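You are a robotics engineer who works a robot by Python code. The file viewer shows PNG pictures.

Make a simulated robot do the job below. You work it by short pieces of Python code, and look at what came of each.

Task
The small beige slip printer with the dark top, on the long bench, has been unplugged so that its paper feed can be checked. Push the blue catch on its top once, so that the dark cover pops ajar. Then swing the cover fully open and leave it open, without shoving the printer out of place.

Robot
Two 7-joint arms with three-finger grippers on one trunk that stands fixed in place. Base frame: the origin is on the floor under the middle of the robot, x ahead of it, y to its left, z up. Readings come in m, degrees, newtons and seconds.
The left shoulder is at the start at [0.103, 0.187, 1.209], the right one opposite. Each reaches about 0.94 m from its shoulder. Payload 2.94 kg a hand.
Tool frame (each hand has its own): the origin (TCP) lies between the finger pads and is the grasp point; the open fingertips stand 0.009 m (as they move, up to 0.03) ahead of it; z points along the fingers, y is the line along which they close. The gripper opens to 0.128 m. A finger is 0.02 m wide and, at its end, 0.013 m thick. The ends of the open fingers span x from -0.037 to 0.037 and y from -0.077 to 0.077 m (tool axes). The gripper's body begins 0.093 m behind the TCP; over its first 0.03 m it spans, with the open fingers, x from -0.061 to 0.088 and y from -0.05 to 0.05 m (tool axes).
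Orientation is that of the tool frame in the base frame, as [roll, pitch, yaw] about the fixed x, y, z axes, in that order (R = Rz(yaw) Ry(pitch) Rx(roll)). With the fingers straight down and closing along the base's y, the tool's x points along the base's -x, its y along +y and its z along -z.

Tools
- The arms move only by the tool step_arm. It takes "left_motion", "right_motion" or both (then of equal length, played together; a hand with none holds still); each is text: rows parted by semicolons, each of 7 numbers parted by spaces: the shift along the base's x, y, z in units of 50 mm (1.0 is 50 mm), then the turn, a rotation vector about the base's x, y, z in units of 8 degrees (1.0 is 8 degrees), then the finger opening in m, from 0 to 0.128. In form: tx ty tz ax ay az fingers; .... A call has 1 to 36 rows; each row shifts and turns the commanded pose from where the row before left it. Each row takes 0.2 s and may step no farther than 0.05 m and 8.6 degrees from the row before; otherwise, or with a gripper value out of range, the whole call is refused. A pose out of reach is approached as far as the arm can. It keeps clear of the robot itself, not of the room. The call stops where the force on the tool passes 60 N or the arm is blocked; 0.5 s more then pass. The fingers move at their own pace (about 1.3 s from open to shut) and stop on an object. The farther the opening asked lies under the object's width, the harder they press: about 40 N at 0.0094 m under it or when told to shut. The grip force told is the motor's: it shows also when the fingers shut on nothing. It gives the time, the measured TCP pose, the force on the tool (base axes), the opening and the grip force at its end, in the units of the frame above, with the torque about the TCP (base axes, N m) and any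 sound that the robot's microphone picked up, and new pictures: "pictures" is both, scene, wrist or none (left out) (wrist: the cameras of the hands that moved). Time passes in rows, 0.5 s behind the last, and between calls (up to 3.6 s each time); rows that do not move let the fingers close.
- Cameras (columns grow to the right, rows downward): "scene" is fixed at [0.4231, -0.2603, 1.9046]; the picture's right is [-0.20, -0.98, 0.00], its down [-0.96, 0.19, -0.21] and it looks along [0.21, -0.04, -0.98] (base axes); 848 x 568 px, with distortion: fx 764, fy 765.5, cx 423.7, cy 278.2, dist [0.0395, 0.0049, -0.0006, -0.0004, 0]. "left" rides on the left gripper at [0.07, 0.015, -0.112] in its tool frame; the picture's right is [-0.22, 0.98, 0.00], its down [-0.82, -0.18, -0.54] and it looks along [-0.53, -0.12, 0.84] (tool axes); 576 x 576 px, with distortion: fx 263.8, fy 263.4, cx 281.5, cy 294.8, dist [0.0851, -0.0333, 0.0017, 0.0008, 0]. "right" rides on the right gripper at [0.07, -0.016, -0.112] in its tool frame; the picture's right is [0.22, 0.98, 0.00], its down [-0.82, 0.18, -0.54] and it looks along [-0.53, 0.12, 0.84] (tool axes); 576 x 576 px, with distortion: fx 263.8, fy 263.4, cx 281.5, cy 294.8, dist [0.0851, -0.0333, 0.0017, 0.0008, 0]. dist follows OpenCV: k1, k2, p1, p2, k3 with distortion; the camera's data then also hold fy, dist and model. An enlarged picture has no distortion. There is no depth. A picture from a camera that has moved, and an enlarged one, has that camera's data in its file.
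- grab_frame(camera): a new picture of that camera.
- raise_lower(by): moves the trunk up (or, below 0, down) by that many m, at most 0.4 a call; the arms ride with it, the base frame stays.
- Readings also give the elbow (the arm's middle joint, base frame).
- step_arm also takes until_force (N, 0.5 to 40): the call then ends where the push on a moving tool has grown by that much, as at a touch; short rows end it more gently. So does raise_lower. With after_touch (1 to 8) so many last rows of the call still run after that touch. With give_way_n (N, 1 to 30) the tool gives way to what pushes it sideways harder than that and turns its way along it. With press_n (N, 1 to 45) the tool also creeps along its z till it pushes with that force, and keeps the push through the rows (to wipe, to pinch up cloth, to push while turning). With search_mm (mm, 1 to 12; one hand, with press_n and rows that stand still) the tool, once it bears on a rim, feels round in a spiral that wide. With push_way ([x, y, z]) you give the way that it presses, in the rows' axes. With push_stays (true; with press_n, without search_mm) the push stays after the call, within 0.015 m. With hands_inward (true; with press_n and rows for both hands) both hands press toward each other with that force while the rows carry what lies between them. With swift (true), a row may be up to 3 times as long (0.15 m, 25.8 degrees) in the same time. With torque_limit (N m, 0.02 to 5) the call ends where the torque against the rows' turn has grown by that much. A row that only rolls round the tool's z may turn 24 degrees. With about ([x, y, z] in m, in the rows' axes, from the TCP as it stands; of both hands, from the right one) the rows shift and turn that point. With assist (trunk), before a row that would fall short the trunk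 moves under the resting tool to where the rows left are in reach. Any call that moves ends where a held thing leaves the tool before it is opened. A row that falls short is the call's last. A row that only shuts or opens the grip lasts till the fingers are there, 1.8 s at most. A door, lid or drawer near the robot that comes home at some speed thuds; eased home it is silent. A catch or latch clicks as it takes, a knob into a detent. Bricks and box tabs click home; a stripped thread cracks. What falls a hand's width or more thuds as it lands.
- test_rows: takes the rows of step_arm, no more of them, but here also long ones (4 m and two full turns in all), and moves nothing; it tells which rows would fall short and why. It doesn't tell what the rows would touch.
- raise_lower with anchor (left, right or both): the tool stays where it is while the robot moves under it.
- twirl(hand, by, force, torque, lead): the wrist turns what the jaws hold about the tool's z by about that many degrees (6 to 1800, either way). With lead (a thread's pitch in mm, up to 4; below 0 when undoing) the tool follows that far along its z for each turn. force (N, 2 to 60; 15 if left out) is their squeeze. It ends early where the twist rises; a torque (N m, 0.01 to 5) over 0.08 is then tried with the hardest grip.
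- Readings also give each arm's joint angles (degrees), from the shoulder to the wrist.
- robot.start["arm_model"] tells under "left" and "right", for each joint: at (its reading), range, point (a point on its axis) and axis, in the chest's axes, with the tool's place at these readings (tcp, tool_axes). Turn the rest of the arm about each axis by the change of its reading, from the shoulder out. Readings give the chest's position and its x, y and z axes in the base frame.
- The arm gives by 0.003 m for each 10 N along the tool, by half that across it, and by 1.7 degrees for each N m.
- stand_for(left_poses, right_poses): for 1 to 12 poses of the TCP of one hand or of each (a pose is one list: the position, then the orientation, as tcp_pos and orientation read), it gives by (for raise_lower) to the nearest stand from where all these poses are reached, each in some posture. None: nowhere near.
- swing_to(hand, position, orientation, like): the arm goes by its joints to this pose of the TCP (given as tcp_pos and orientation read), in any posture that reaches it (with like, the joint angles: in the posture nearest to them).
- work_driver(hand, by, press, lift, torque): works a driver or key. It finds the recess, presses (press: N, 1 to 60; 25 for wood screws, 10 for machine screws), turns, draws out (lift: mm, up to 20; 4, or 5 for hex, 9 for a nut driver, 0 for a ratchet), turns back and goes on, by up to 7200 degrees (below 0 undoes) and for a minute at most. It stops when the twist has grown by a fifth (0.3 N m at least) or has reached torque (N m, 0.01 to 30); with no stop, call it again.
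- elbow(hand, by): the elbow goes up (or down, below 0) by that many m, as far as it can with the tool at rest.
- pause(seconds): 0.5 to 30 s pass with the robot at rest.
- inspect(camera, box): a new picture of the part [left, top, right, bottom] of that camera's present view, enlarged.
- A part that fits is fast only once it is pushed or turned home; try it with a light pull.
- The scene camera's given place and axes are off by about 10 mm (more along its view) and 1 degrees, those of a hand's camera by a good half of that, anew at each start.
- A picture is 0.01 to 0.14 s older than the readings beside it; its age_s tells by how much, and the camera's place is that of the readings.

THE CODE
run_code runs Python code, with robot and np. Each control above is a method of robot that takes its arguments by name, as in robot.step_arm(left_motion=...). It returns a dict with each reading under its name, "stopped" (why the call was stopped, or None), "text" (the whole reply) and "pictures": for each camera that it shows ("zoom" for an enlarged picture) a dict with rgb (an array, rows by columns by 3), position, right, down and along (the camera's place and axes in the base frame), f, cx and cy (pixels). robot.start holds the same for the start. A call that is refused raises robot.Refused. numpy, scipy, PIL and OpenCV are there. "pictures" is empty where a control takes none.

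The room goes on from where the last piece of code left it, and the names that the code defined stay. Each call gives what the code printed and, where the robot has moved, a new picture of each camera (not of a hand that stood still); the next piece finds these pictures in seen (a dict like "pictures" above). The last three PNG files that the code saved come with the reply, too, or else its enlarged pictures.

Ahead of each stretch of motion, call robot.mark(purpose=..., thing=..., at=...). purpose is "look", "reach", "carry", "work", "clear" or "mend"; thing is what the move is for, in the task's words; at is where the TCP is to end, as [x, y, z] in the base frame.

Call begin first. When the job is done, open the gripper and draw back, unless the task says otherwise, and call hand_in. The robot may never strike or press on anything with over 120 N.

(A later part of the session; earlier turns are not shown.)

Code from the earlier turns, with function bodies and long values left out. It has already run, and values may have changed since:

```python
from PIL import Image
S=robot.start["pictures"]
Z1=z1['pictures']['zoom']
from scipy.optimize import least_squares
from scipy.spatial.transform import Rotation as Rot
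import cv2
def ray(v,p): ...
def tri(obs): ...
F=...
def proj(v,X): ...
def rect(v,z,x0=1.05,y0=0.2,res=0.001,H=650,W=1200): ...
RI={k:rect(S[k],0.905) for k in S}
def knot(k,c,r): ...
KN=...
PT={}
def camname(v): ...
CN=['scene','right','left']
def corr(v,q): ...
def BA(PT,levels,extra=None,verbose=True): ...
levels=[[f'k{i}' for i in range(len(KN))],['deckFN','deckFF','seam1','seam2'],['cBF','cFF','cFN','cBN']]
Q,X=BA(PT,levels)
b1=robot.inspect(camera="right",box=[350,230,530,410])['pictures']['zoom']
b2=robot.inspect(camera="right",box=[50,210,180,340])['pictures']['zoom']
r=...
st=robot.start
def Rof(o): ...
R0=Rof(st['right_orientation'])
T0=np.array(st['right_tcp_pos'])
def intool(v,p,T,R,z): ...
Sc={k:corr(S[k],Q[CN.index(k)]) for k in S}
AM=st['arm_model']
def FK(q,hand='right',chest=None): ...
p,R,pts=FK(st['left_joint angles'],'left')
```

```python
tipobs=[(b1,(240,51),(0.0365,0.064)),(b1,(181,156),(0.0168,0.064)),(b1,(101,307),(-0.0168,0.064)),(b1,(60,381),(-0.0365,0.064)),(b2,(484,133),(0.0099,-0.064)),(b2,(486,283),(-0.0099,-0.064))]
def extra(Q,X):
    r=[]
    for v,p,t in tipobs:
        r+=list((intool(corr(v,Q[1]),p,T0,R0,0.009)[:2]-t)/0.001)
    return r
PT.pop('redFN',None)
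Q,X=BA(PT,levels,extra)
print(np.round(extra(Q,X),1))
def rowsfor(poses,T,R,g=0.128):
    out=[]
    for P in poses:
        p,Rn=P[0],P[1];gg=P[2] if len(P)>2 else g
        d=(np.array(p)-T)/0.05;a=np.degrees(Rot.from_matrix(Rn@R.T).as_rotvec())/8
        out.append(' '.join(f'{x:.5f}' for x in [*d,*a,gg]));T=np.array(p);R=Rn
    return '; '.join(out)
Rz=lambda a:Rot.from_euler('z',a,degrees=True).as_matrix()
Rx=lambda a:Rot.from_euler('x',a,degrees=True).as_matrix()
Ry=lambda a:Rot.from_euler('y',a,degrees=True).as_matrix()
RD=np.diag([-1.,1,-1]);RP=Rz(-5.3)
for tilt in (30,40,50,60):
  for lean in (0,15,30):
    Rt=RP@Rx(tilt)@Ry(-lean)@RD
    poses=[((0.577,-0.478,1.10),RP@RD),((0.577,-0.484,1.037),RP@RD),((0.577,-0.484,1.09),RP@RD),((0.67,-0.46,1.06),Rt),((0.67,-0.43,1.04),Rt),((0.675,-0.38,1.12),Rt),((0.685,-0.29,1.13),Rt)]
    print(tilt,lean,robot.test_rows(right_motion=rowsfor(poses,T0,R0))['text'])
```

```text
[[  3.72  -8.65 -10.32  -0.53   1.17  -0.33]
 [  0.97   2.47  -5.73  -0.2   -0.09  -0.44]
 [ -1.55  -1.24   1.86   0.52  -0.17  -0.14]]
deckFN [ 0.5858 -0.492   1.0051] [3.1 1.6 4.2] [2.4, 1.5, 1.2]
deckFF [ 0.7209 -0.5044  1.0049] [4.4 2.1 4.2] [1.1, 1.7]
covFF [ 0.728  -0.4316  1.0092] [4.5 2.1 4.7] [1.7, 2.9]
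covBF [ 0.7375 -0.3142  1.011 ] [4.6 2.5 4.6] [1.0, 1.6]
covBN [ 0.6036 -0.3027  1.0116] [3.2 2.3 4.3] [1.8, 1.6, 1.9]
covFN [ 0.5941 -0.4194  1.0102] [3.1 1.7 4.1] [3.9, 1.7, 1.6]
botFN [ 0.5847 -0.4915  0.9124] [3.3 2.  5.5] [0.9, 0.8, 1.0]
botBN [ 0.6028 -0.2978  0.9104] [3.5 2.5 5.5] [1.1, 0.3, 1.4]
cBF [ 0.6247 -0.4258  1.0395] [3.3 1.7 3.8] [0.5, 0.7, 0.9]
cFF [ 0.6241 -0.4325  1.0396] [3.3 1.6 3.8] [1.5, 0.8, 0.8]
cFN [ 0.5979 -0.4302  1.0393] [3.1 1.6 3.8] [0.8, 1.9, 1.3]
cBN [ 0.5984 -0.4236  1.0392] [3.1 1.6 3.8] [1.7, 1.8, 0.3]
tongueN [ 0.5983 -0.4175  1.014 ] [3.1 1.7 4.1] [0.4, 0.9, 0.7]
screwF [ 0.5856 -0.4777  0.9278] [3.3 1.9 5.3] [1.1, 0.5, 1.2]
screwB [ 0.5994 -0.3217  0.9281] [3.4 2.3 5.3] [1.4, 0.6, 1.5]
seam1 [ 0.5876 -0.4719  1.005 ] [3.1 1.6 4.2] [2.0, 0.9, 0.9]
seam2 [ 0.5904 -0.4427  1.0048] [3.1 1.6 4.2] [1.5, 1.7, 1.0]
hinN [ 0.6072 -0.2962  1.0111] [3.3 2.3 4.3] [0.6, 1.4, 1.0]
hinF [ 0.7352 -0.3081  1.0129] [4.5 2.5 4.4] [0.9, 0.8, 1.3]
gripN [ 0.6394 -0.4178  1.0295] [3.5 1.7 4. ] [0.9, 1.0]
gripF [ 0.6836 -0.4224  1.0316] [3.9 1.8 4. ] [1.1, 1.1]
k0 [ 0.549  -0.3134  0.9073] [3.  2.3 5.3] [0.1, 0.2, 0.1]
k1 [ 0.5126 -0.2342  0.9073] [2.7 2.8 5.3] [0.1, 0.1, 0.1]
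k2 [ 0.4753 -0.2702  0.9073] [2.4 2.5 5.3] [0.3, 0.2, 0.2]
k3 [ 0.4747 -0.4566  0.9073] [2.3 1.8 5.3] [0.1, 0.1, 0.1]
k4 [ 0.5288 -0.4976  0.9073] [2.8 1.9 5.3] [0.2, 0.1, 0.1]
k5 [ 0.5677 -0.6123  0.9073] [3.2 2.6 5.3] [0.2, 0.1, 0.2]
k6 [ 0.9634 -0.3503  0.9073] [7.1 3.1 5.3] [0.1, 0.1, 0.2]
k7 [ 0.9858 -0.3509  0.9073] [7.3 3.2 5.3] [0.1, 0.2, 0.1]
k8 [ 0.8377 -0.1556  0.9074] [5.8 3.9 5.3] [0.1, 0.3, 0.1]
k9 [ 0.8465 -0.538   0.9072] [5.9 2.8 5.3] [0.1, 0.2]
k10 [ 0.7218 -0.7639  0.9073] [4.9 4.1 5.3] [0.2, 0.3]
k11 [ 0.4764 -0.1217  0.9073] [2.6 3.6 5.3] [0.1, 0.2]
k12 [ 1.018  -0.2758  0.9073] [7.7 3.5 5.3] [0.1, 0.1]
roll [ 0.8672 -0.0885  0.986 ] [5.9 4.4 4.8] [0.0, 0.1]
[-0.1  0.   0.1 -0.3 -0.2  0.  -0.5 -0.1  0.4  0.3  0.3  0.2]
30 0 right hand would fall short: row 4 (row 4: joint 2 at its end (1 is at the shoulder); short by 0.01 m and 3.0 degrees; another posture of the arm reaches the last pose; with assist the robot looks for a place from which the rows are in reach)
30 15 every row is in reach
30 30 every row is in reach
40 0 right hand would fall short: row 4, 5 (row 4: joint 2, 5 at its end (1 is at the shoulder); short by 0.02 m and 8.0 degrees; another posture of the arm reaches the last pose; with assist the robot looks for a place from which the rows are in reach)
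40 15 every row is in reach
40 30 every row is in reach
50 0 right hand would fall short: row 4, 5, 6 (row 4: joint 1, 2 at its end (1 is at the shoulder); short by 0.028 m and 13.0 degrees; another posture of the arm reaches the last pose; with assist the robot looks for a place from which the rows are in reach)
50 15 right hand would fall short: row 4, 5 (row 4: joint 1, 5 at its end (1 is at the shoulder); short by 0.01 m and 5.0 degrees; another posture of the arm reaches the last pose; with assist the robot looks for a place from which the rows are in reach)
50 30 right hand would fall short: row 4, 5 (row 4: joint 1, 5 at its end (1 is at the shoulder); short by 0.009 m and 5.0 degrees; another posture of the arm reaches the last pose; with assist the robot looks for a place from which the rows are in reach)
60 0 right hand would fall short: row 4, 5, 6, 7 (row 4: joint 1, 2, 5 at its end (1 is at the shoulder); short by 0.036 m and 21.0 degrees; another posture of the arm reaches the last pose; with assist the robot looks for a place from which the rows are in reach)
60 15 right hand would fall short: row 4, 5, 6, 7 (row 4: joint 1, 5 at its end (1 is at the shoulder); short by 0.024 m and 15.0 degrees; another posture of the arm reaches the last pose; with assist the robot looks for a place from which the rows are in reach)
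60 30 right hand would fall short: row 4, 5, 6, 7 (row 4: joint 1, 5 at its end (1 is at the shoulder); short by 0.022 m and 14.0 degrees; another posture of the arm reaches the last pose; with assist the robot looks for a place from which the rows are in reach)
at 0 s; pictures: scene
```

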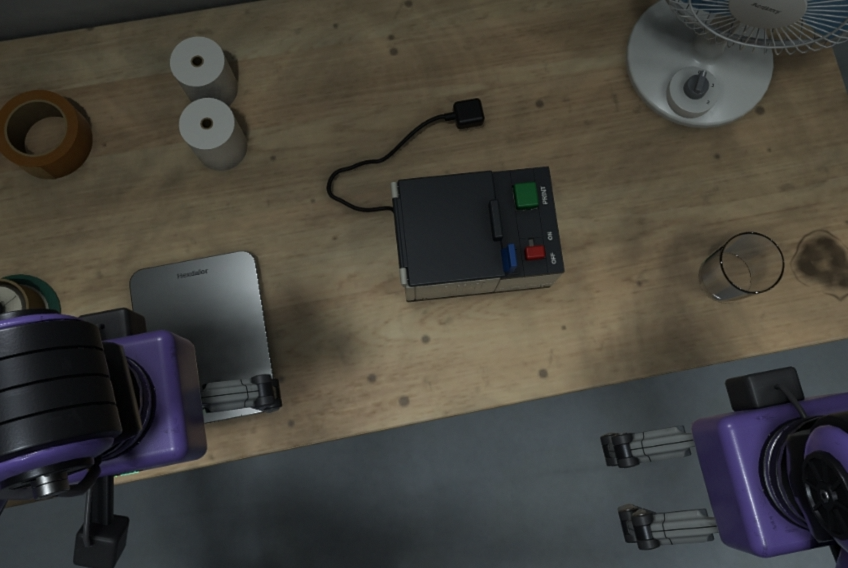

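```python
u=RP@np.array([1.,0,0]);w=RP@np.array([0,1.,0]);ez=np.array([0,0,1.])
Pc=(X['cBF']+X['cBN'])/2
cmdT=T0.copy();cmdR=R0.copy()
def ease(n):
    t=np.arange(1,n+1)/n;return t*t*(3-2*t)
def slerp(Ra,Rb,s): return Rot.from_rotvec(s*Rot.from_matrix(Rb@Ra.T).as_rotvec()).as_matrix()@Ra
def show(r):
    print({k:r[k] for k in r if k in('stopped','clock','right_tcp_pos','right_orientation','right_wrist_force','right_torque','right_finger_gap','right_grasp_force','right_joint angles','right_elbow')})
def go(poses,g=0.128,**kw):
    global cmdT,cmdR
    r=robot.step_arm(right_motion=rowsfor(poses,cmdT,cmdR,g),**kw)
    print(r['text'])
    if r['stopped']: cmdT=np.array(r['right_tcp_pos']);cmdR=Rof(r['right_orientation'])
    else: cmdT=np.array(poses[-1][0]);cmdR=poses[-1][1]
    return r
H=Pc-0.027*u-0.058*w;H[2]=1.075
robot.mark(purpose="reach",thing="blue catch",at=H.tolist())
C=np.array([H[0]-0.02,H[1],1.20])
poses=[((1-s)**2*T0+2*s*(1-s)*C+s*s*H,slerp(R0,RP@RD,s)) for s in ease(13)]
r1=go(poses,pictures='both')
d1=robot.inspect(camera="right",box=[250,230,450,430])['pictures']['zoom']
```

```text
clock: 3.1
left_tcp_pos: [0.4795, -0.0911, 1.3093]
left_orientation: [-180.0, 0.1, 180.0]
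left_wrist_force: [-0.6, 0.2, 0.2]
left_torque: [0.01, -0.03, 0.0]
left_finger_gap: 0.128
left_grasp_force: 0.1
left_joint angles: [145.0, 38.5, -60.8, 79.6, -63.5, 115.2, -96.4]
left_elbow: [0.42, 0.2027, 1.3927]
right_tcp_pos: [0.5798, -0.4793, 1.0752]
right_orientation: [-179.8, -0.1, 174.7]
right_wrist_force: [0.6, -0.1, -0.3]
right_torque: [0.01, 0.0, 0.02]
right_finger_gap: 0.1282
right_grasp_force: 0.1
right_joint angles: [-11.2, 134.9, 19.7, 74.4, 132.9, -75.4, 4.5]
right_elbow: [0.2486, -0.4503, 1.3746]
right joints allow a turn about the tool's z of: [180.0, -180.0]
trunk travel left (down, up): [-0.4, 0.147]
chest position: [0.0578, -0.0002, 1.1914]
chest axes: [[0.8756, 0.0, -0.4831], [0.0, 1.0, -0.0001], [0.4831, 0.0001, 0.8756]]
at 3 s; pictures: scene, right, 030_zoom.png
```

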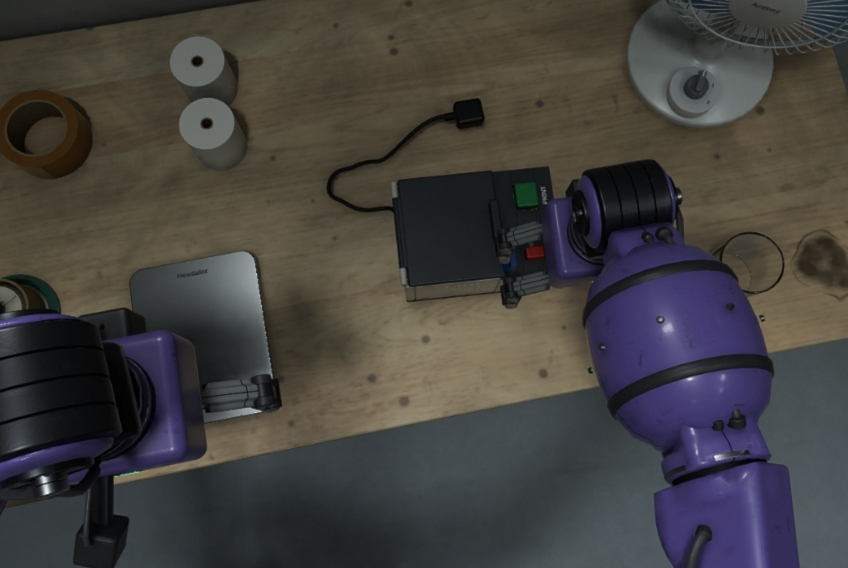

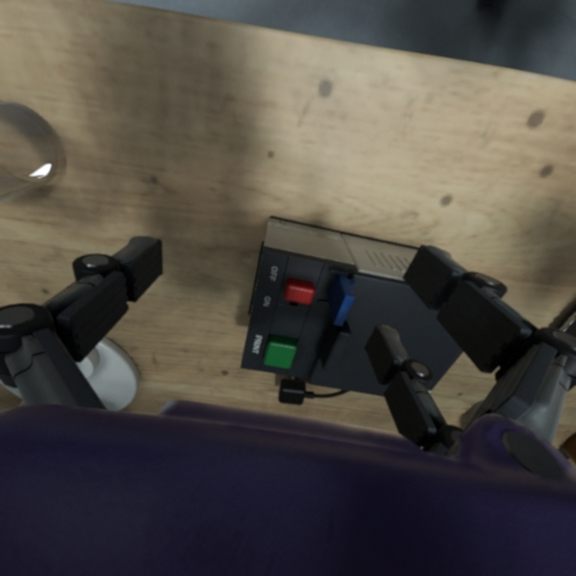

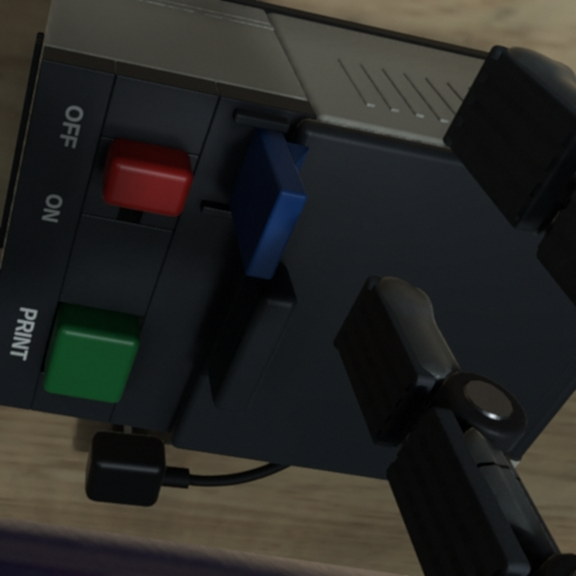

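```python
e1=robot.inspect(camera="right",box=[300,255,380,335])['pictures']['zoom']
W1=robot.grab_frame(camera='right')['pictures']['right']
e2=robot.inspect(camera="right",box=[230,205,370,345])['pictures']['zoom']
for n in ['cBF','cFF','cFN','cBN','tongueN','seam2','covFN']:
    print(n,proj(corr(e1,Q[1]),X[n]).round(0))
for n in ['deckFN','seam1','seam2','botFN','screwF']:
    print(n,proj(corr(e2,Q[1]),X[n]).round(0))
for n in ['k0','k1','k2','k3','k4','k5','deckFF','covFF']:
    print(n,proj(corr(W1,Q[1]),X[n]).round(1))
e3=robot.inspect(camera="left",box=[20,200,180,360])['pictures']['zoom']
```

```text
cBF [[330. 493.]]
cFF [[269. 482.]]
cFN [[358. 270.]]
cBN [[423. 282.]]
tongueN [[424. 162.]]
seam2 [[199.  29.]]
covFN [[410. 109.]]
deckFN [[143. 167.]]
seam1 [[250. 189.]]
seam2 [[401. 221.]]
botFN [[169.  22.]]
screwF [[222.  51.]]
k0 [[451.  194.9]]
k1 [[553.4 164.8]]
k2 [[542.6 111.5]]
k3 [[327.6  77.7]]
k4 [[270.9 147. ]]
k5 [[150.  173.5]]
deckFF [[240.1 366.6]]
covFF [[309.1 381.3]]
at 3 s; pictures: 032_zoom.png, 034_zoom.png, 035_zoom.png
```

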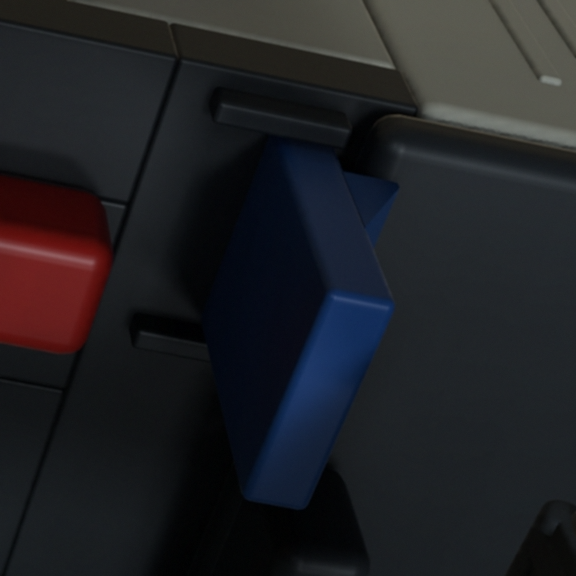

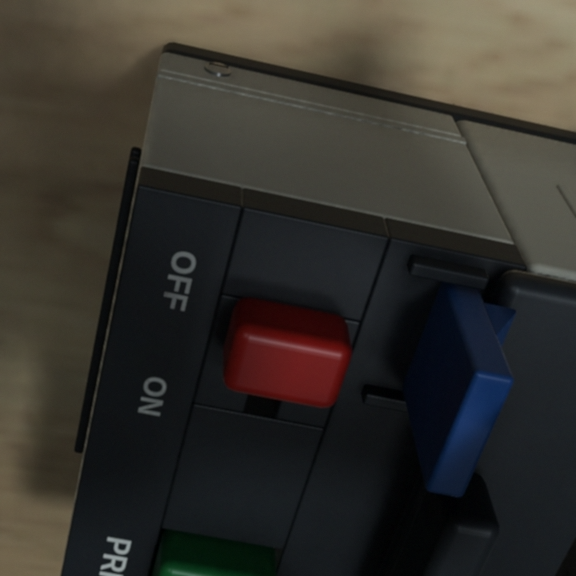

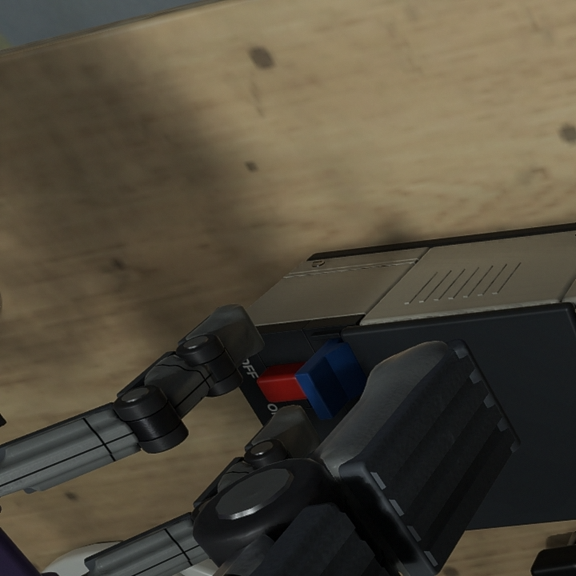

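```python
def blob(v,c,r,s=2.5):
    g=cv2.cvtColor(v['rgb'],cv2.COLOR_RGB2GRAY).astype(np.float32)
    d=cv2.GaussianBlur(g,(0,0),3*s)-cv2.GaussianBlur(g,(0,0),s)
    w_=d[r-4:r+5,c-4:c+5];i,j=np.unravel_index(w_.argmax(),w_.shape);r+=i-4;c+=j-4
    dr=0.5*(d[r-1,c]-d[r+1,c])/(d[r-1,c]-2*d[r,c]+d[r+1,c]);dc=0.5*(d[r,c-1]-d[r,c+1])/(d[r,c-1]-2*d[r,c]+d[r,c+1])
    return (c+dc,r+dr)
add={'cBF':(e1,(305,508)),'cFF':(e1,(246,499)),'cFN':(e1,(330,294)),'cBN':(e1,(393,305)),'tongueN':(e1,(399,185)),'seam2':(e1,(179,58)),
'deckFN':(e2,(137,186)),'seam1':(e2,(242,206)),'botFN':(e2,(165,43)),'screwF':(e2,(218,69)),
'k0':(W1,blob(W1,446,201,3.5)),'k1':(W1,blob(W1,546,171,4)),'k2':(W1,blob(W1,536,119,5)),'k3':(W1,blob(W1,325,88,5)),'k4':(W1,blob(W1,270,154)),'deckFF':(W1,(241,367.5))}
for n,(v,p) in add.items(): PT[n].append(('right',v,p))
Q,X=BA(PT,levels,extra)
print(np.round(extra(Q,X),1))
T1=np.array(r1['right_tcp_pos']);R1=Rof(r1['right_orientation'])
for n in ['cBF','cBN','cFN','tongueN','gripN','covFN']: print(n,(R1.T@(X[n]-T1)*1000).round(1))
```

```text
[[  0.22  -6.87 -20.12  -0.09   1.1   -0.42]
 [  1.44   1.93  -5.86  -0.41  -0.28  -0.55]
 [  4.97  -1.68   1.9    0.26   0.03  -0.2 ]]
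deckFN [ 0.5937 -0.493   0.9967] [0.8 0.5 1.1] [2.2, 2.7, 1.3, 1.7]
deckFF [ 0.7322 -0.5047  0.9969] [1.1 0.7 1.2] [3.0, 1.3, 0.3]
covFF [ 0.7387 -0.431   1.0015] [1.6 0.9 2.5] [1.7, 2.8]
covBF [ 0.7483 -0.3111  1.0032] [1.6 1.  2.4] [0.9, 1.3]
covBN [ 0.6113 -0.2996  1.0037] [1.1 0.9 1.9] [1.9, 1.6, 2.1]
covFN [ 0.6018 -0.4186  1.0022] [0.8 0.6 1.2] [4.0, 1.8, 1.6]
botFN [ 0.5936 -0.4925  0.9018] [0.9 0.7 2. ] [1.5, 1.5, 0.3, 1.5]
botBN [ 0.6113 -0.2947  0.8998] [1.2 1.  2.3] [0.9, 0.2, 1.2]
cBF [ 0.6329 -0.4251  1.0322] [0.8 0.5 1. ] [0.5, 0.7, 1.0, 0.2]
cFF [ 0.6323 -0.4319  1.0324] [0.8 0.5 1.1] [1.9, 0.6, 0.6, 0.5]
cFN [ 0.6055 -0.4296  1.032 ] [0.8 0.5 1. ] [0.9, 1.9, 1.1, 0.2]
cBN [ 0.606  -0.4229  1.0318] [0.8 0.5 1. ] [1.6, 1.5, 0.7, 0.4]
tongueN [ 0.606  -0.4166  1.0062] [0.8 0.5 1.1] [0.8, 1.2, 0.4, 0.9]
screwF [ 0.594  -0.4782  0.9179] [0.9 0.7 1.9] [1.2, 0.3, 1.0, 0.4]
screwB [ 0.6077 -0.319   0.9181] [1.1 0.9 2.2] [1.2, 0.6, 1.3]
seam1 [ 0.5953 -0.4723  0.9967] [0.7 0.5 1.1] [1.9, 1.1, 1.3, 1.1]
seam2 [ 0.5981 -0.4424  0.9966] [0.7 0.5 1.1] [1.5, 1.5, 0.9, 0.0]
hinN [ 0.6149 -0.293   1.0032] [1.1 0.9 1.8] [0.8, 1.4, 1.1]
hinF [ 0.7458 -0.3049  1.0053] [1.4 0.9 1.9] [0.8, 0.9, 1.1]
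gripN [ 0.6479 -0.4169  1.0221] [1.  0.6 1.5] [0.9, 1.0]
gripF [ 0.6932 -0.4216  1.0244] [1.1 0.7 1.5] [1.0, 1.1]
k0 [ 0.5564 -0.3107  0.8968] [0.8 0.9 1.3] [0.2, 0.2, 0.2, 0.0]
k1 [ 0.519  -0.2299  0.8968] [0.9 1.1 1.2] [0.2, 0.2, 0.2, 0.1]
k2 [ 0.4809 -0.2667  0.8967] [0.8 1.  1.2] [0.4, 0.2, 0.3, 0.0]
k3 [ 0.4808 -0.4567  0.8967] [0.7 0.8 1.3] [0.2, 0.3, 0.2, 0.1]
k4 [ 0.5362 -0.4985  0.8967] [0.7 0.7 1.3] [0.1, 0.3, 0.3, 0.2]
k5 [ 0.5761 -0.6158  0.8967] [1.  0.9 1.3] [0.2, 0.2, 0.2]
k6 [ 0.9812 -0.3479  0.8968] [1.6 1.2 1.3] [0.2, 0.2, 0.3]
k7 [ 1.0042 -0.3484  0.8968] [1.7 1.3 1.3] [0.2, 0.3, 0.2]
k8 [ 0.8517 -0.1489  0.8969] [1.6 1.2 1.3] [0.2, 0.3, 0.1]
k9 [ 0.8616 -0.54    0.8967] [1.4 0.9 1.3] [0.1, 0.2]
k10 [ 0.7342 -0.7708  0.8967] [1.5 1.2 1.3] [0.1, 0.3]
k11 [ 0.4817 -0.1153  0.8968] [1.2 1.4 1.3] [0.2, 0.3]
k12 [ 1.0371 -0.2714  0.8968] [1.9 1.4 1.3] [0.1, 0.3]
roll [ 0.8805 -0.0803  0.9784] [2.3 1.5 2.8] [0.1, 0.1]
[ 0.  -0.2  0.2 -0.4 -0.2 -0.  -0.5 -0.1  0.3  0.2  0.2  0.1]
cBF [-47.9  59.   42.7]
cBN [-21.   58.7  43.1]
cFN [-21.  52.  43.]
tongueN [-20.4  65.1  68.8]
gripN [-62.1  68.6  52.8]
covFN [-16.5  62.7  72.7]
at 3 s; pictures: none, as the robot has not moved
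```

```python
RP=Rz(-5.1);u=RP@np.array([1.,0,0]);w=RP@np.array([0,1.,0])
Pc=(X['cBF']+X['cBN'])/2
A=Pc-0.027*u-0.060*w;A[2]=1.032
robot.mark(purpose="reach",thing="blue catch",at=A.tolist())
Ts=cmdT.copy();Rs=cmdR.copy();C=np.array([A[0],A[1],1.062])
r=go([((1-s)**2*Ts+2*s*(1-s)*C+s*s*A,slerp(Rs,RP@RD,s)) for s in ease(5)])
if not r['stopped'] and np.linalg.norm(r['right_wrist_force'])<3:
    B=A-0.011*w
    robot.mark(purpose="work",thing="blue catch",at=B.tolist())
    r2=go([(A-d*0.001*w,RP@RD) for d in (2,3.5,5,6,7,8,9,10,10.6,11)],until_force=8)
f1=robot.inspect(camera="right",box=[270,230,470,430])['pictures']['zoom']
f2=robot.inspect(camera="scene",box=[380,150,580,310])['pictures']['zoom']
f3=robot.inspect(camera="left",box=[70,240,230,400])['pictures']['zoom']
```

```text
clock: 4.5
left_tcp_pos: [0.4794, -0.0914, 1.3092]
left_orientation: [-180.0, 0.1, 180.0]
left_wrist_force: [-1.3, 0.6, -0.3]
left_torque: [0.03, -0.03, 0.04]
left_finger_gap: 0.128
left_grasp_force: 0.1
left_joint angles: [144.9, 38.5, -60.8, 79.7, -63.5, 115.1, -96.4]
left_elbow: [0.42, 0.2027, 1.3927]
right_tcp_pos: [0.5868, -0.4832, 1.0315]
right_orientation: [-179.8, -0.1, 174.7]
right_wrist_force: [-0.7, -0.4, 0.4]
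right_torque: [-0.01, 0.0, 0.02]
right_finger_gap: 0.1282
right_grasp_force: 0.0
right_joint angles: [-20.3, 134.5, 25.3, 73.8, 131.5, -71.2, 4.8]
right_elbow: [0.2657, -0.4556, 1.356]
right joints allow a turn about the tool's z of: [180.0, -180.0]
trunk travel left (down, up): [-0.4, 0.147]
chest position: [0.0576, -0.0004, 1.192]
chest axes: [[0.8759, 0.0, -0.4824], [0.0, 1.0, 0.0001], [0.4824, -0.0001, 0.8759]]
clock: 6.9
left_tcp_pos: [0.4799, -0.0907, 1.309]
left_orientation: [-180.0, 0.1, 180.0]
left_wrist_force: [0.6, -0.3, 1.0]
left_torque: [0.01, 0.02, 0.0]
left_finger_gap: 0.128
left_grasp_force: 0.1
left_joint angles: [144.9, 38.5, -60.8, 79.7, -63.5, 115.1, -96.4]
left_elbow: [0.4187, 0.2011, 1.3906]
right_tcp_pos: [0.5849, -0.4918, 1.0312]
right_orientation: [-179.7, -0.1, 175.0]
right_wrist_force: [0.3, 1.7, -1.5]
right_torque: [-0.05, 0.12, 0.11]
right_finger_gap: 0.1282
right_grasp_force: 0.0
right_joint angles: [-20.6, 134.0, 25.3, 72.5, 131.5, -71.7, 3.2]
right_elbow: [0.2616, -0.4588, 1.3555]
right joints allow a turn about the tool's z of: [180.0, -180.0]
trunk travel left (down, up): [-0.4, 0.147]
chest position: [0.058, 0.0001, 1.1919]
chest axes: [[0.8757, -0.0001, -0.4828], [-0.0001, 1.0, -0.0004], [0.4828, 0.0003, 0.8757]]
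at 7 s; pictures: scene, right, 038_zoom.png, 039_zoom.png, 040_zoom.png
```

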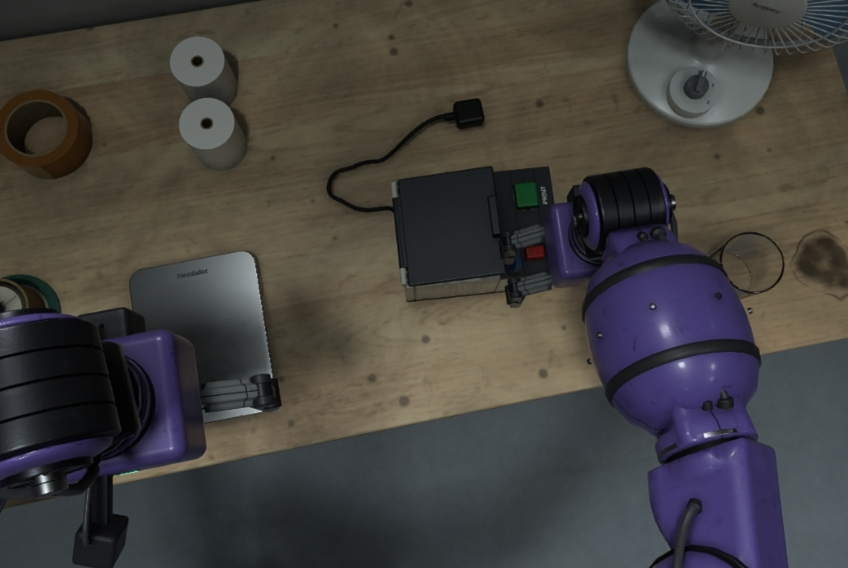

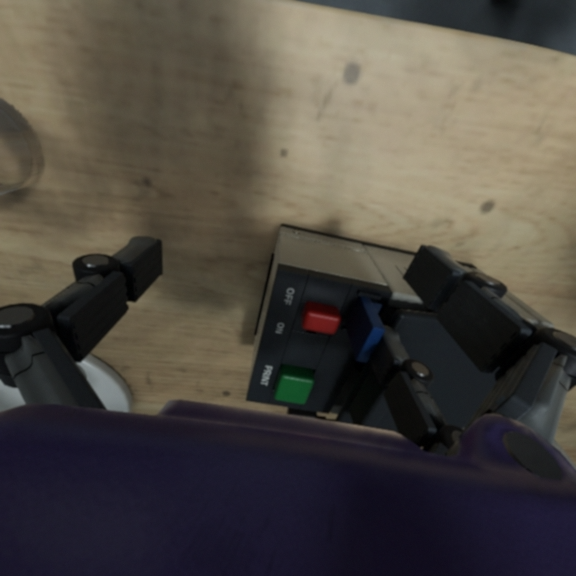

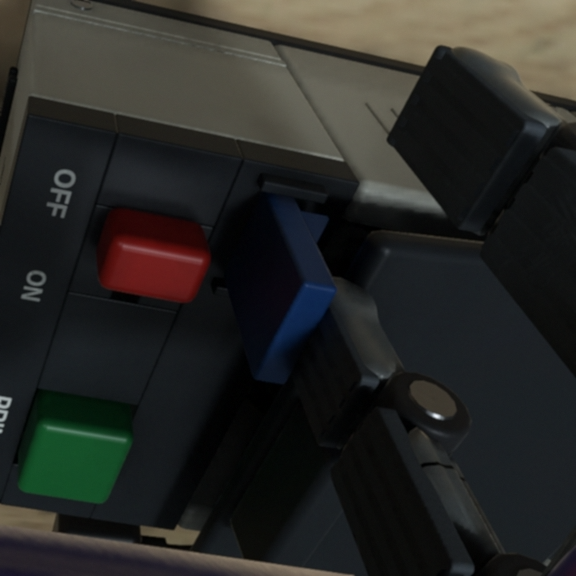

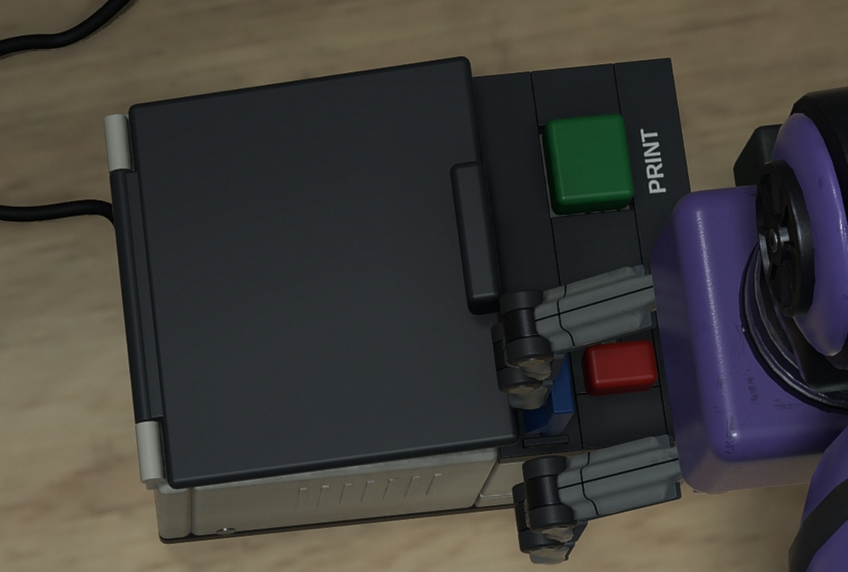

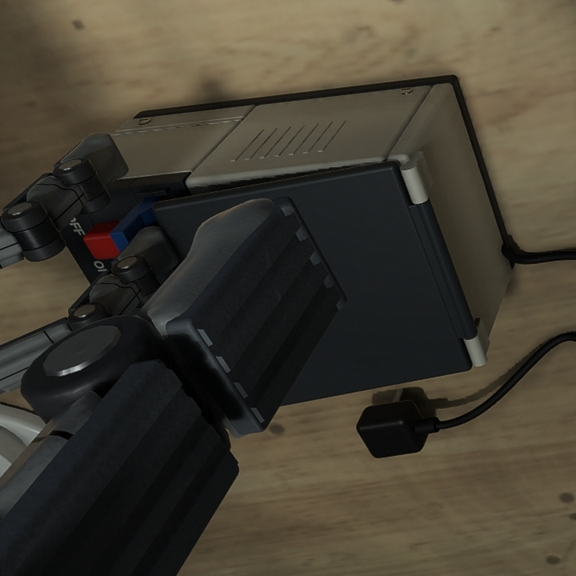

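```python
def cc(v):
    if np.allclose(v['position'],S['scene']['position']): return corr(v,Q[0])
    if np.linalg.norm(v['position']-S['left']['position'])<0.01: return corr(v,Q[2])
    return corr(v,Q[1])
O=(X['hinN']+X['hinF'])/2;O[2]=1.002
def loc(P): return RP.T@(np.array(P)-O)
def glob(p): return O+RP@np.array(p)
for n in ['hinN','hinF','covFN','covFF','covBN','covBF','deckFN','deckFF','gripN','gripF','cBF','cBN','seam1','seam2']: print(n,(loc(X[n])*1000).round(1))
P,e=tri([(cc(f1),(382,246)),(cc(f2),(514,438)),(cc(f3),(156,201))]);print('cover corner now',(loc(P)*1000).round(1),e)
def onz(v,p,z):
    o,d=ray(cc(v),p);return o+d*(z-o[2])/d[2]
for n,ob in {'greenFN':[(Z1,(627,200)),(d1,(57,337))],'greenBN':[(Z1,(559,204)),(d1,(134,346))],'redFF':[(Z1,(650,343)),(d1,(108,206))],'redBF':[(Z1,(589,347)),(d1,(179,214))]}.items():
    P,e=tri([(cc(v),p) for v,p in ob]);print(n,(loc(P)*1000).round(1),e)
TIP=np.array([0,-0.064,0.009])
def Rt(tilt,lean): return RP@Rx(tilt)@Ry(-lean)@RD
def tp(p,R): return (glob(p)-R@TIP,R)
for tilt in (45,50,55):
  for lean in (0,10,15):
    R=Rt(tilt,lean)
    poses=[(cmdT+0.03*ez,cmdR),tp((-0.005,-0.15,0.035),R),tp((-0.005,-0.108,0.003),R)]+[tp((-0.005,-0.108*np.cos(np.radians(a)),0.108*np.sin(np.radians(a))),R) for a in (20,40,60,80,100,115)]
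    print(tilt,lean,robot.test_rows(right_motion=rowsfor(poses,cmdT,cmdR))['text'])
```

```text
hinN [-65.7   0.1   1.2]
hinF [65.7 -0.1  3.3]
covFN [ -67.6 -126.1    0.2]
covFF [  69.9 -126.3   -0.5]
covBN [-68.7  -6.8   1.7]
covBF [68.7 -6.   1.2]
deckFN [ -69.  -201.    -5.3]
deckFF [  69.9 -200.3   -5.1]
gripN [ -21.8 -120.4   20.1]
gripF [  23.7 -121.    22.4]
cBF [ -36.1 -129.9   30.2]
cBN [ -63.  -130.1   29.8]
seam1 [ -69.3 -180.3   -5.3]
seam2 [ -69.1 -150.2   -5.4]
cover corner now [ -68.1 -123.6   16.2] [np.float64(1.5), np.float64(0.7), np.float64(2.2)]
greenFN [  15.7 -177.3   10.2] [np.float64(2.4), np.float64(2.4)]
greenBN [  16.9 -152.7    7.7] [np.float64(1.3), np.float64(1.3)]
redFF [ -38.3 -175.3   13.6] [np.float64(0.1), np.float64(0.1)]
redBF [ -37.  -154.5    9.6] [np.float64(0.4), np.float64(0.4)]
45 0 every row is in reach
45 10 every row is in reach
45 15 every row is in reach
50 0 right hand would fall short: row 2, 3 (row 2: joint 1, 2 at its end (1 is at the shoulder); short by 0.012 m and 5.0 degrees; another posture of the arm reaches the last pose; with assist the robot looks for a place from which the rows are in reach)
50 10 every row is in reach
50 15 every row is in reach
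55 0 right hand would fall short: row 2, 3, 4 (row 2: joint 1, 2 at its end (1 is at the shoulder); short by 0.02 m and 10.0 degrees; another posture of the arm reaches the last pose; with assist the robot looks for a place from which the rows are in reach)
55 10 right hand would fall short: row 2, 3, 4 (row 2: joint 1, 5 at its end (1 is at the shoulder); short by 0.007 m and 4.0 degrees; another posture of the arm reaches the last pose; with assist the robot looks for a place from which the rows are in reach)
55 15 right hand would fall short: row 2, 3, 4 (row 2: joint 1, 5 at its end (1 is at the shoulder); short by 0.007 m and 4.0 degrees; another posture of the arm reaches the last pose; with assist the robot looks for a place from which the rows are in reach)
at 7 s; pictures: scene
```

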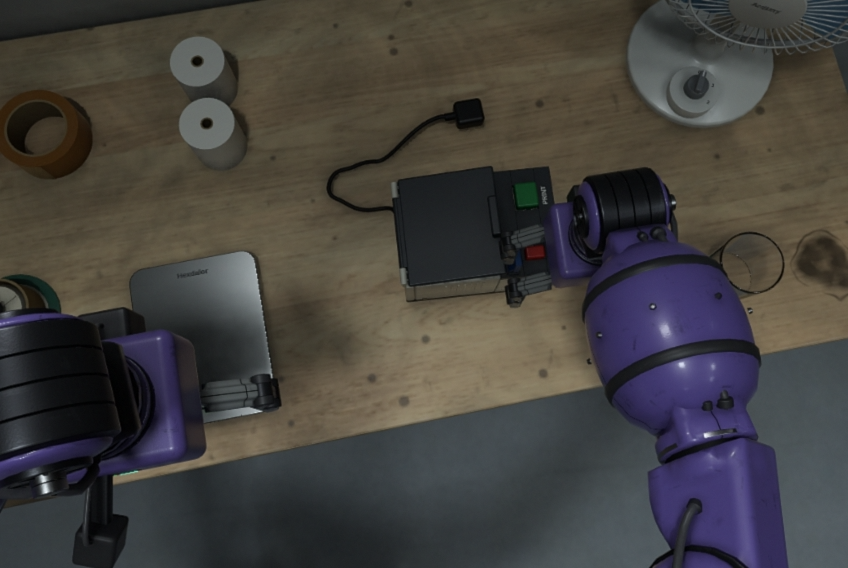

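```python
RH=Rt(48,10)
Rs=cmdR.copy();s0=loc(cmdT+cmdR@TIP);print(s0)
s1=s0+np.array([0,0.003,0.028]);s3=np.array([-0.008,-0.152,0.036])
poses=[tp(s0+np.array([0,0.002,0.004]),Rs),tp(s0+np.array([0,0.003,0.014]),Rs),tp(s1,Rs)]
cA=s1+np.array([0.005,0.005,0.035]);cB=s3+np.array([0,-0.03,0.035])
N=11
for i in range(1,N+1):
    t=i/N;s=np.sin(t*np.pi/2);sr=t*t*(3-2*t)
    p=(1-s)**3*s1+3*s*(1-s)**2*cA+3*s*s*(1-s)*cB+s**3*s3
    poses.append(tp(p,slerp(Rs,RH,0.5*sr+0.5*s)))
for T,R in poses: print((loc(T+R@TIP)*1000).round(),(loc(T+R@np.array([-0.027,0.064,0.009]))*1000).round(),(loc(T+R@np.array([0.027,0.064,0.009]))*1000).round())
t=robot.test_rows(right_motion=rowsfor(poses,cmdT,cmdR))['text'];print(t)
if t.startswith('every'):
    robot.mark(purpose="reach",thing="dark cover",at=poses[-1][0].tolist())
    r3=go(poses)
    g1=robot.inspect(camera="right",box=[80,160,340,420])['pictures']['zoom']
    g2=robot.inspect(camera="scene",box=[380,150,580,310])['pictures']['zoom']
    g3=robot.inspect(camera="left",box=[70,240,230,400])['pictures']['zoom']
```

```text
[-0.07653435 -0.26497556  0.021     ]
[ -77. -263.   25.] [ -50. -135.   25.] [-104. -135.   25.]
[ -77. -262.   35.] [ -50. -134.   35.] [-104. -134.   35.]
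[ -77. -262.   49.] [ -50. -134.   49.] [-104. -134.   49.]
[ -71. -256.   61.] [ -43. -128.   70.] [ -97. -128.   70.]
[ -61. -244.   68.] [ -33. -118.   88.] [ -87. -117.   87.]
[ -49. -228.   70.] [ -20. -105.  103.] [ -74. -103.  100.]
[ -36. -211.   68.] [ -7. -92. 114.] [-61. -89. 110.]
[ -26. -194.   63.] [  4. -81. 122.] [-50. -78. 118.]
[ -18. -180.   57.] [ 11. -74. 127.] [-42. -70. 122.]
[ -12. -169.   51.] [ 16. -69. 131.] [-37. -65. 125.]
[  -9. -161.   45.] [ 18. -68. 133.] [-35. -62. 127.]
[  -8. -156.   40.] [ 19. -68. 134.] [-34. -62. 128.]
[  -8. -153.   37.] [ 19. -69. 134.] [-34. -63. 128.]
[  -8. -152.   36.] [ 19. -70. 134.] [-35. -63. 128.]
every row is in reach
clock: 10.1
left_tcp_pos: [0.4792, -0.091, 1.3094]
left_orientation: [-180.0, 0.1, 180.0]
left_wrist_force: [-0.2, 0.6, -0.6]
left_torque: [0.0, 0.03, -0.04]
left_finger_gap: 0.128
left_grasp_force: 0.0
left_joint angles: [144.8, 38.5, -60.8, 79.7, -63.6, 115.1, -96.4]
left_elbow: [0.4187, 0.2011, 1.3906]
right_tcp_pos: [0.661, -0.4133, 1.0931]
right_orientation: [131.6, 6.8, 167.5]
right_wrist_force: [0.5, 1.0, 0.6]
right_torque: [0.01, 0.0, -0.01]
right_finger_gap: 0.1282
right_grasp_force: 0.1
right_joint angles: [-60.3, 131.9, 73.5, 46.5, 165.0, -82.1, -11.1]
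right_elbow: [0.2834, -0.4755, 1.273]
right joints allow a turn about the tool's z of: [180.0, -160.0]
trunk travel left (down, up): [-0.4, 0.147]
chest position: [0.0556, 0.0009, 1.1925]
chest axes: [[0.8762, -0.0001, -0.4819], [0.0, 1.0, -0.0002], [0.4819, 0.0001, 0.8762]]
at 10 s; pictures: scene, right, 054_zoom.png, 055_zoom.png, 056_zoom.png
```

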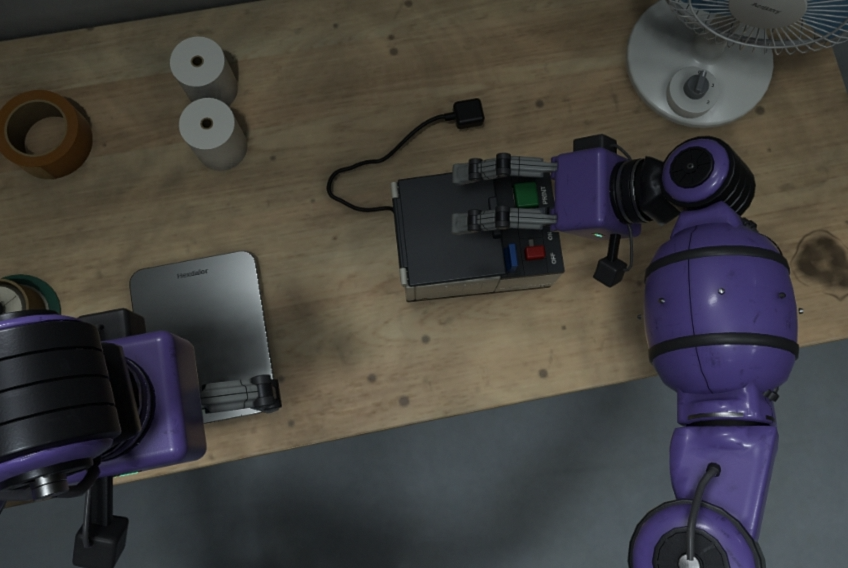

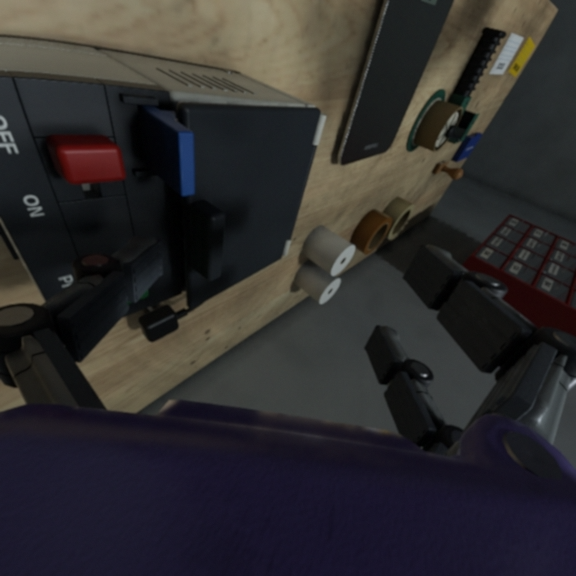

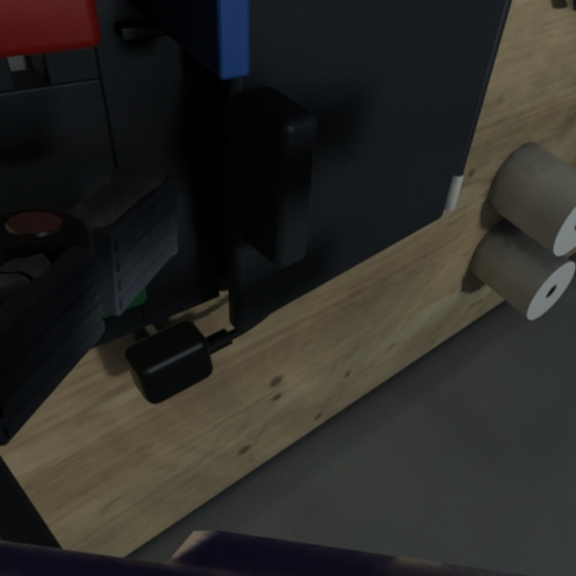

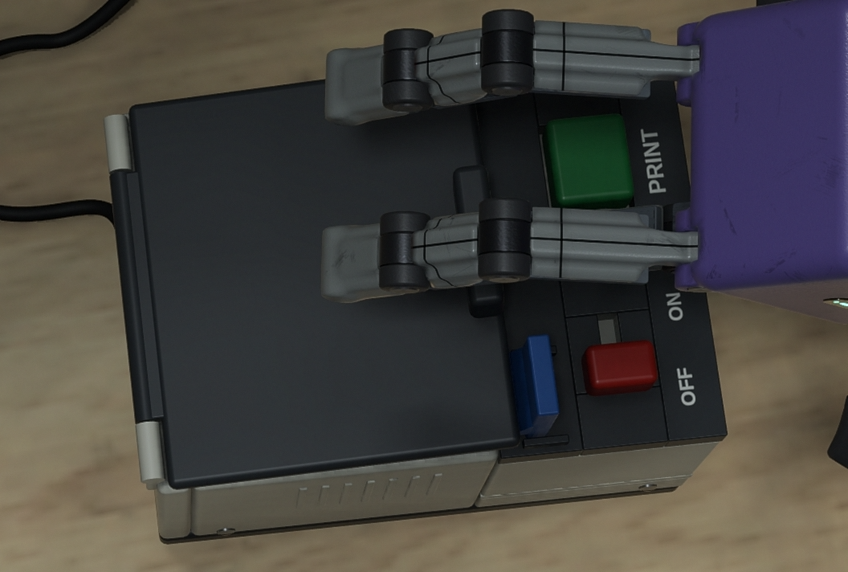

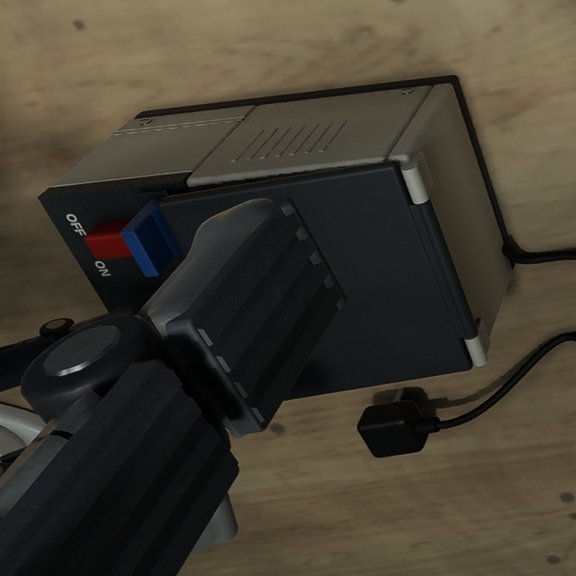

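```python
def bright(v,name,g=0.5,sc=1.5):
    a=(255*(v['rgb']/255.)**g).astype(np.uint8)
    a=cv2.resize(a,None,fx=sc,fy=sc,interpolation=cv2.INTER_CUBIC)
    Image.fromarray(a).save(name)
h1=robot.inspect(camera="right",box=[110,70,230,190])['pictures']['zoom']
h2=robot.inspect(camera="right",box=[100,180,250,330])['pictures']['zoom']
h3=robot.inspect(camera="left",box=[85,272,145,332])['pictures']['zoom']
bright(h1,'h1.png',0.45);bright(h2,'h2.png',0.4);bright(h3,'h3.png',0.55)
```

```text
at 10 s; pictures: h1.png, h2.png, h3.png
```

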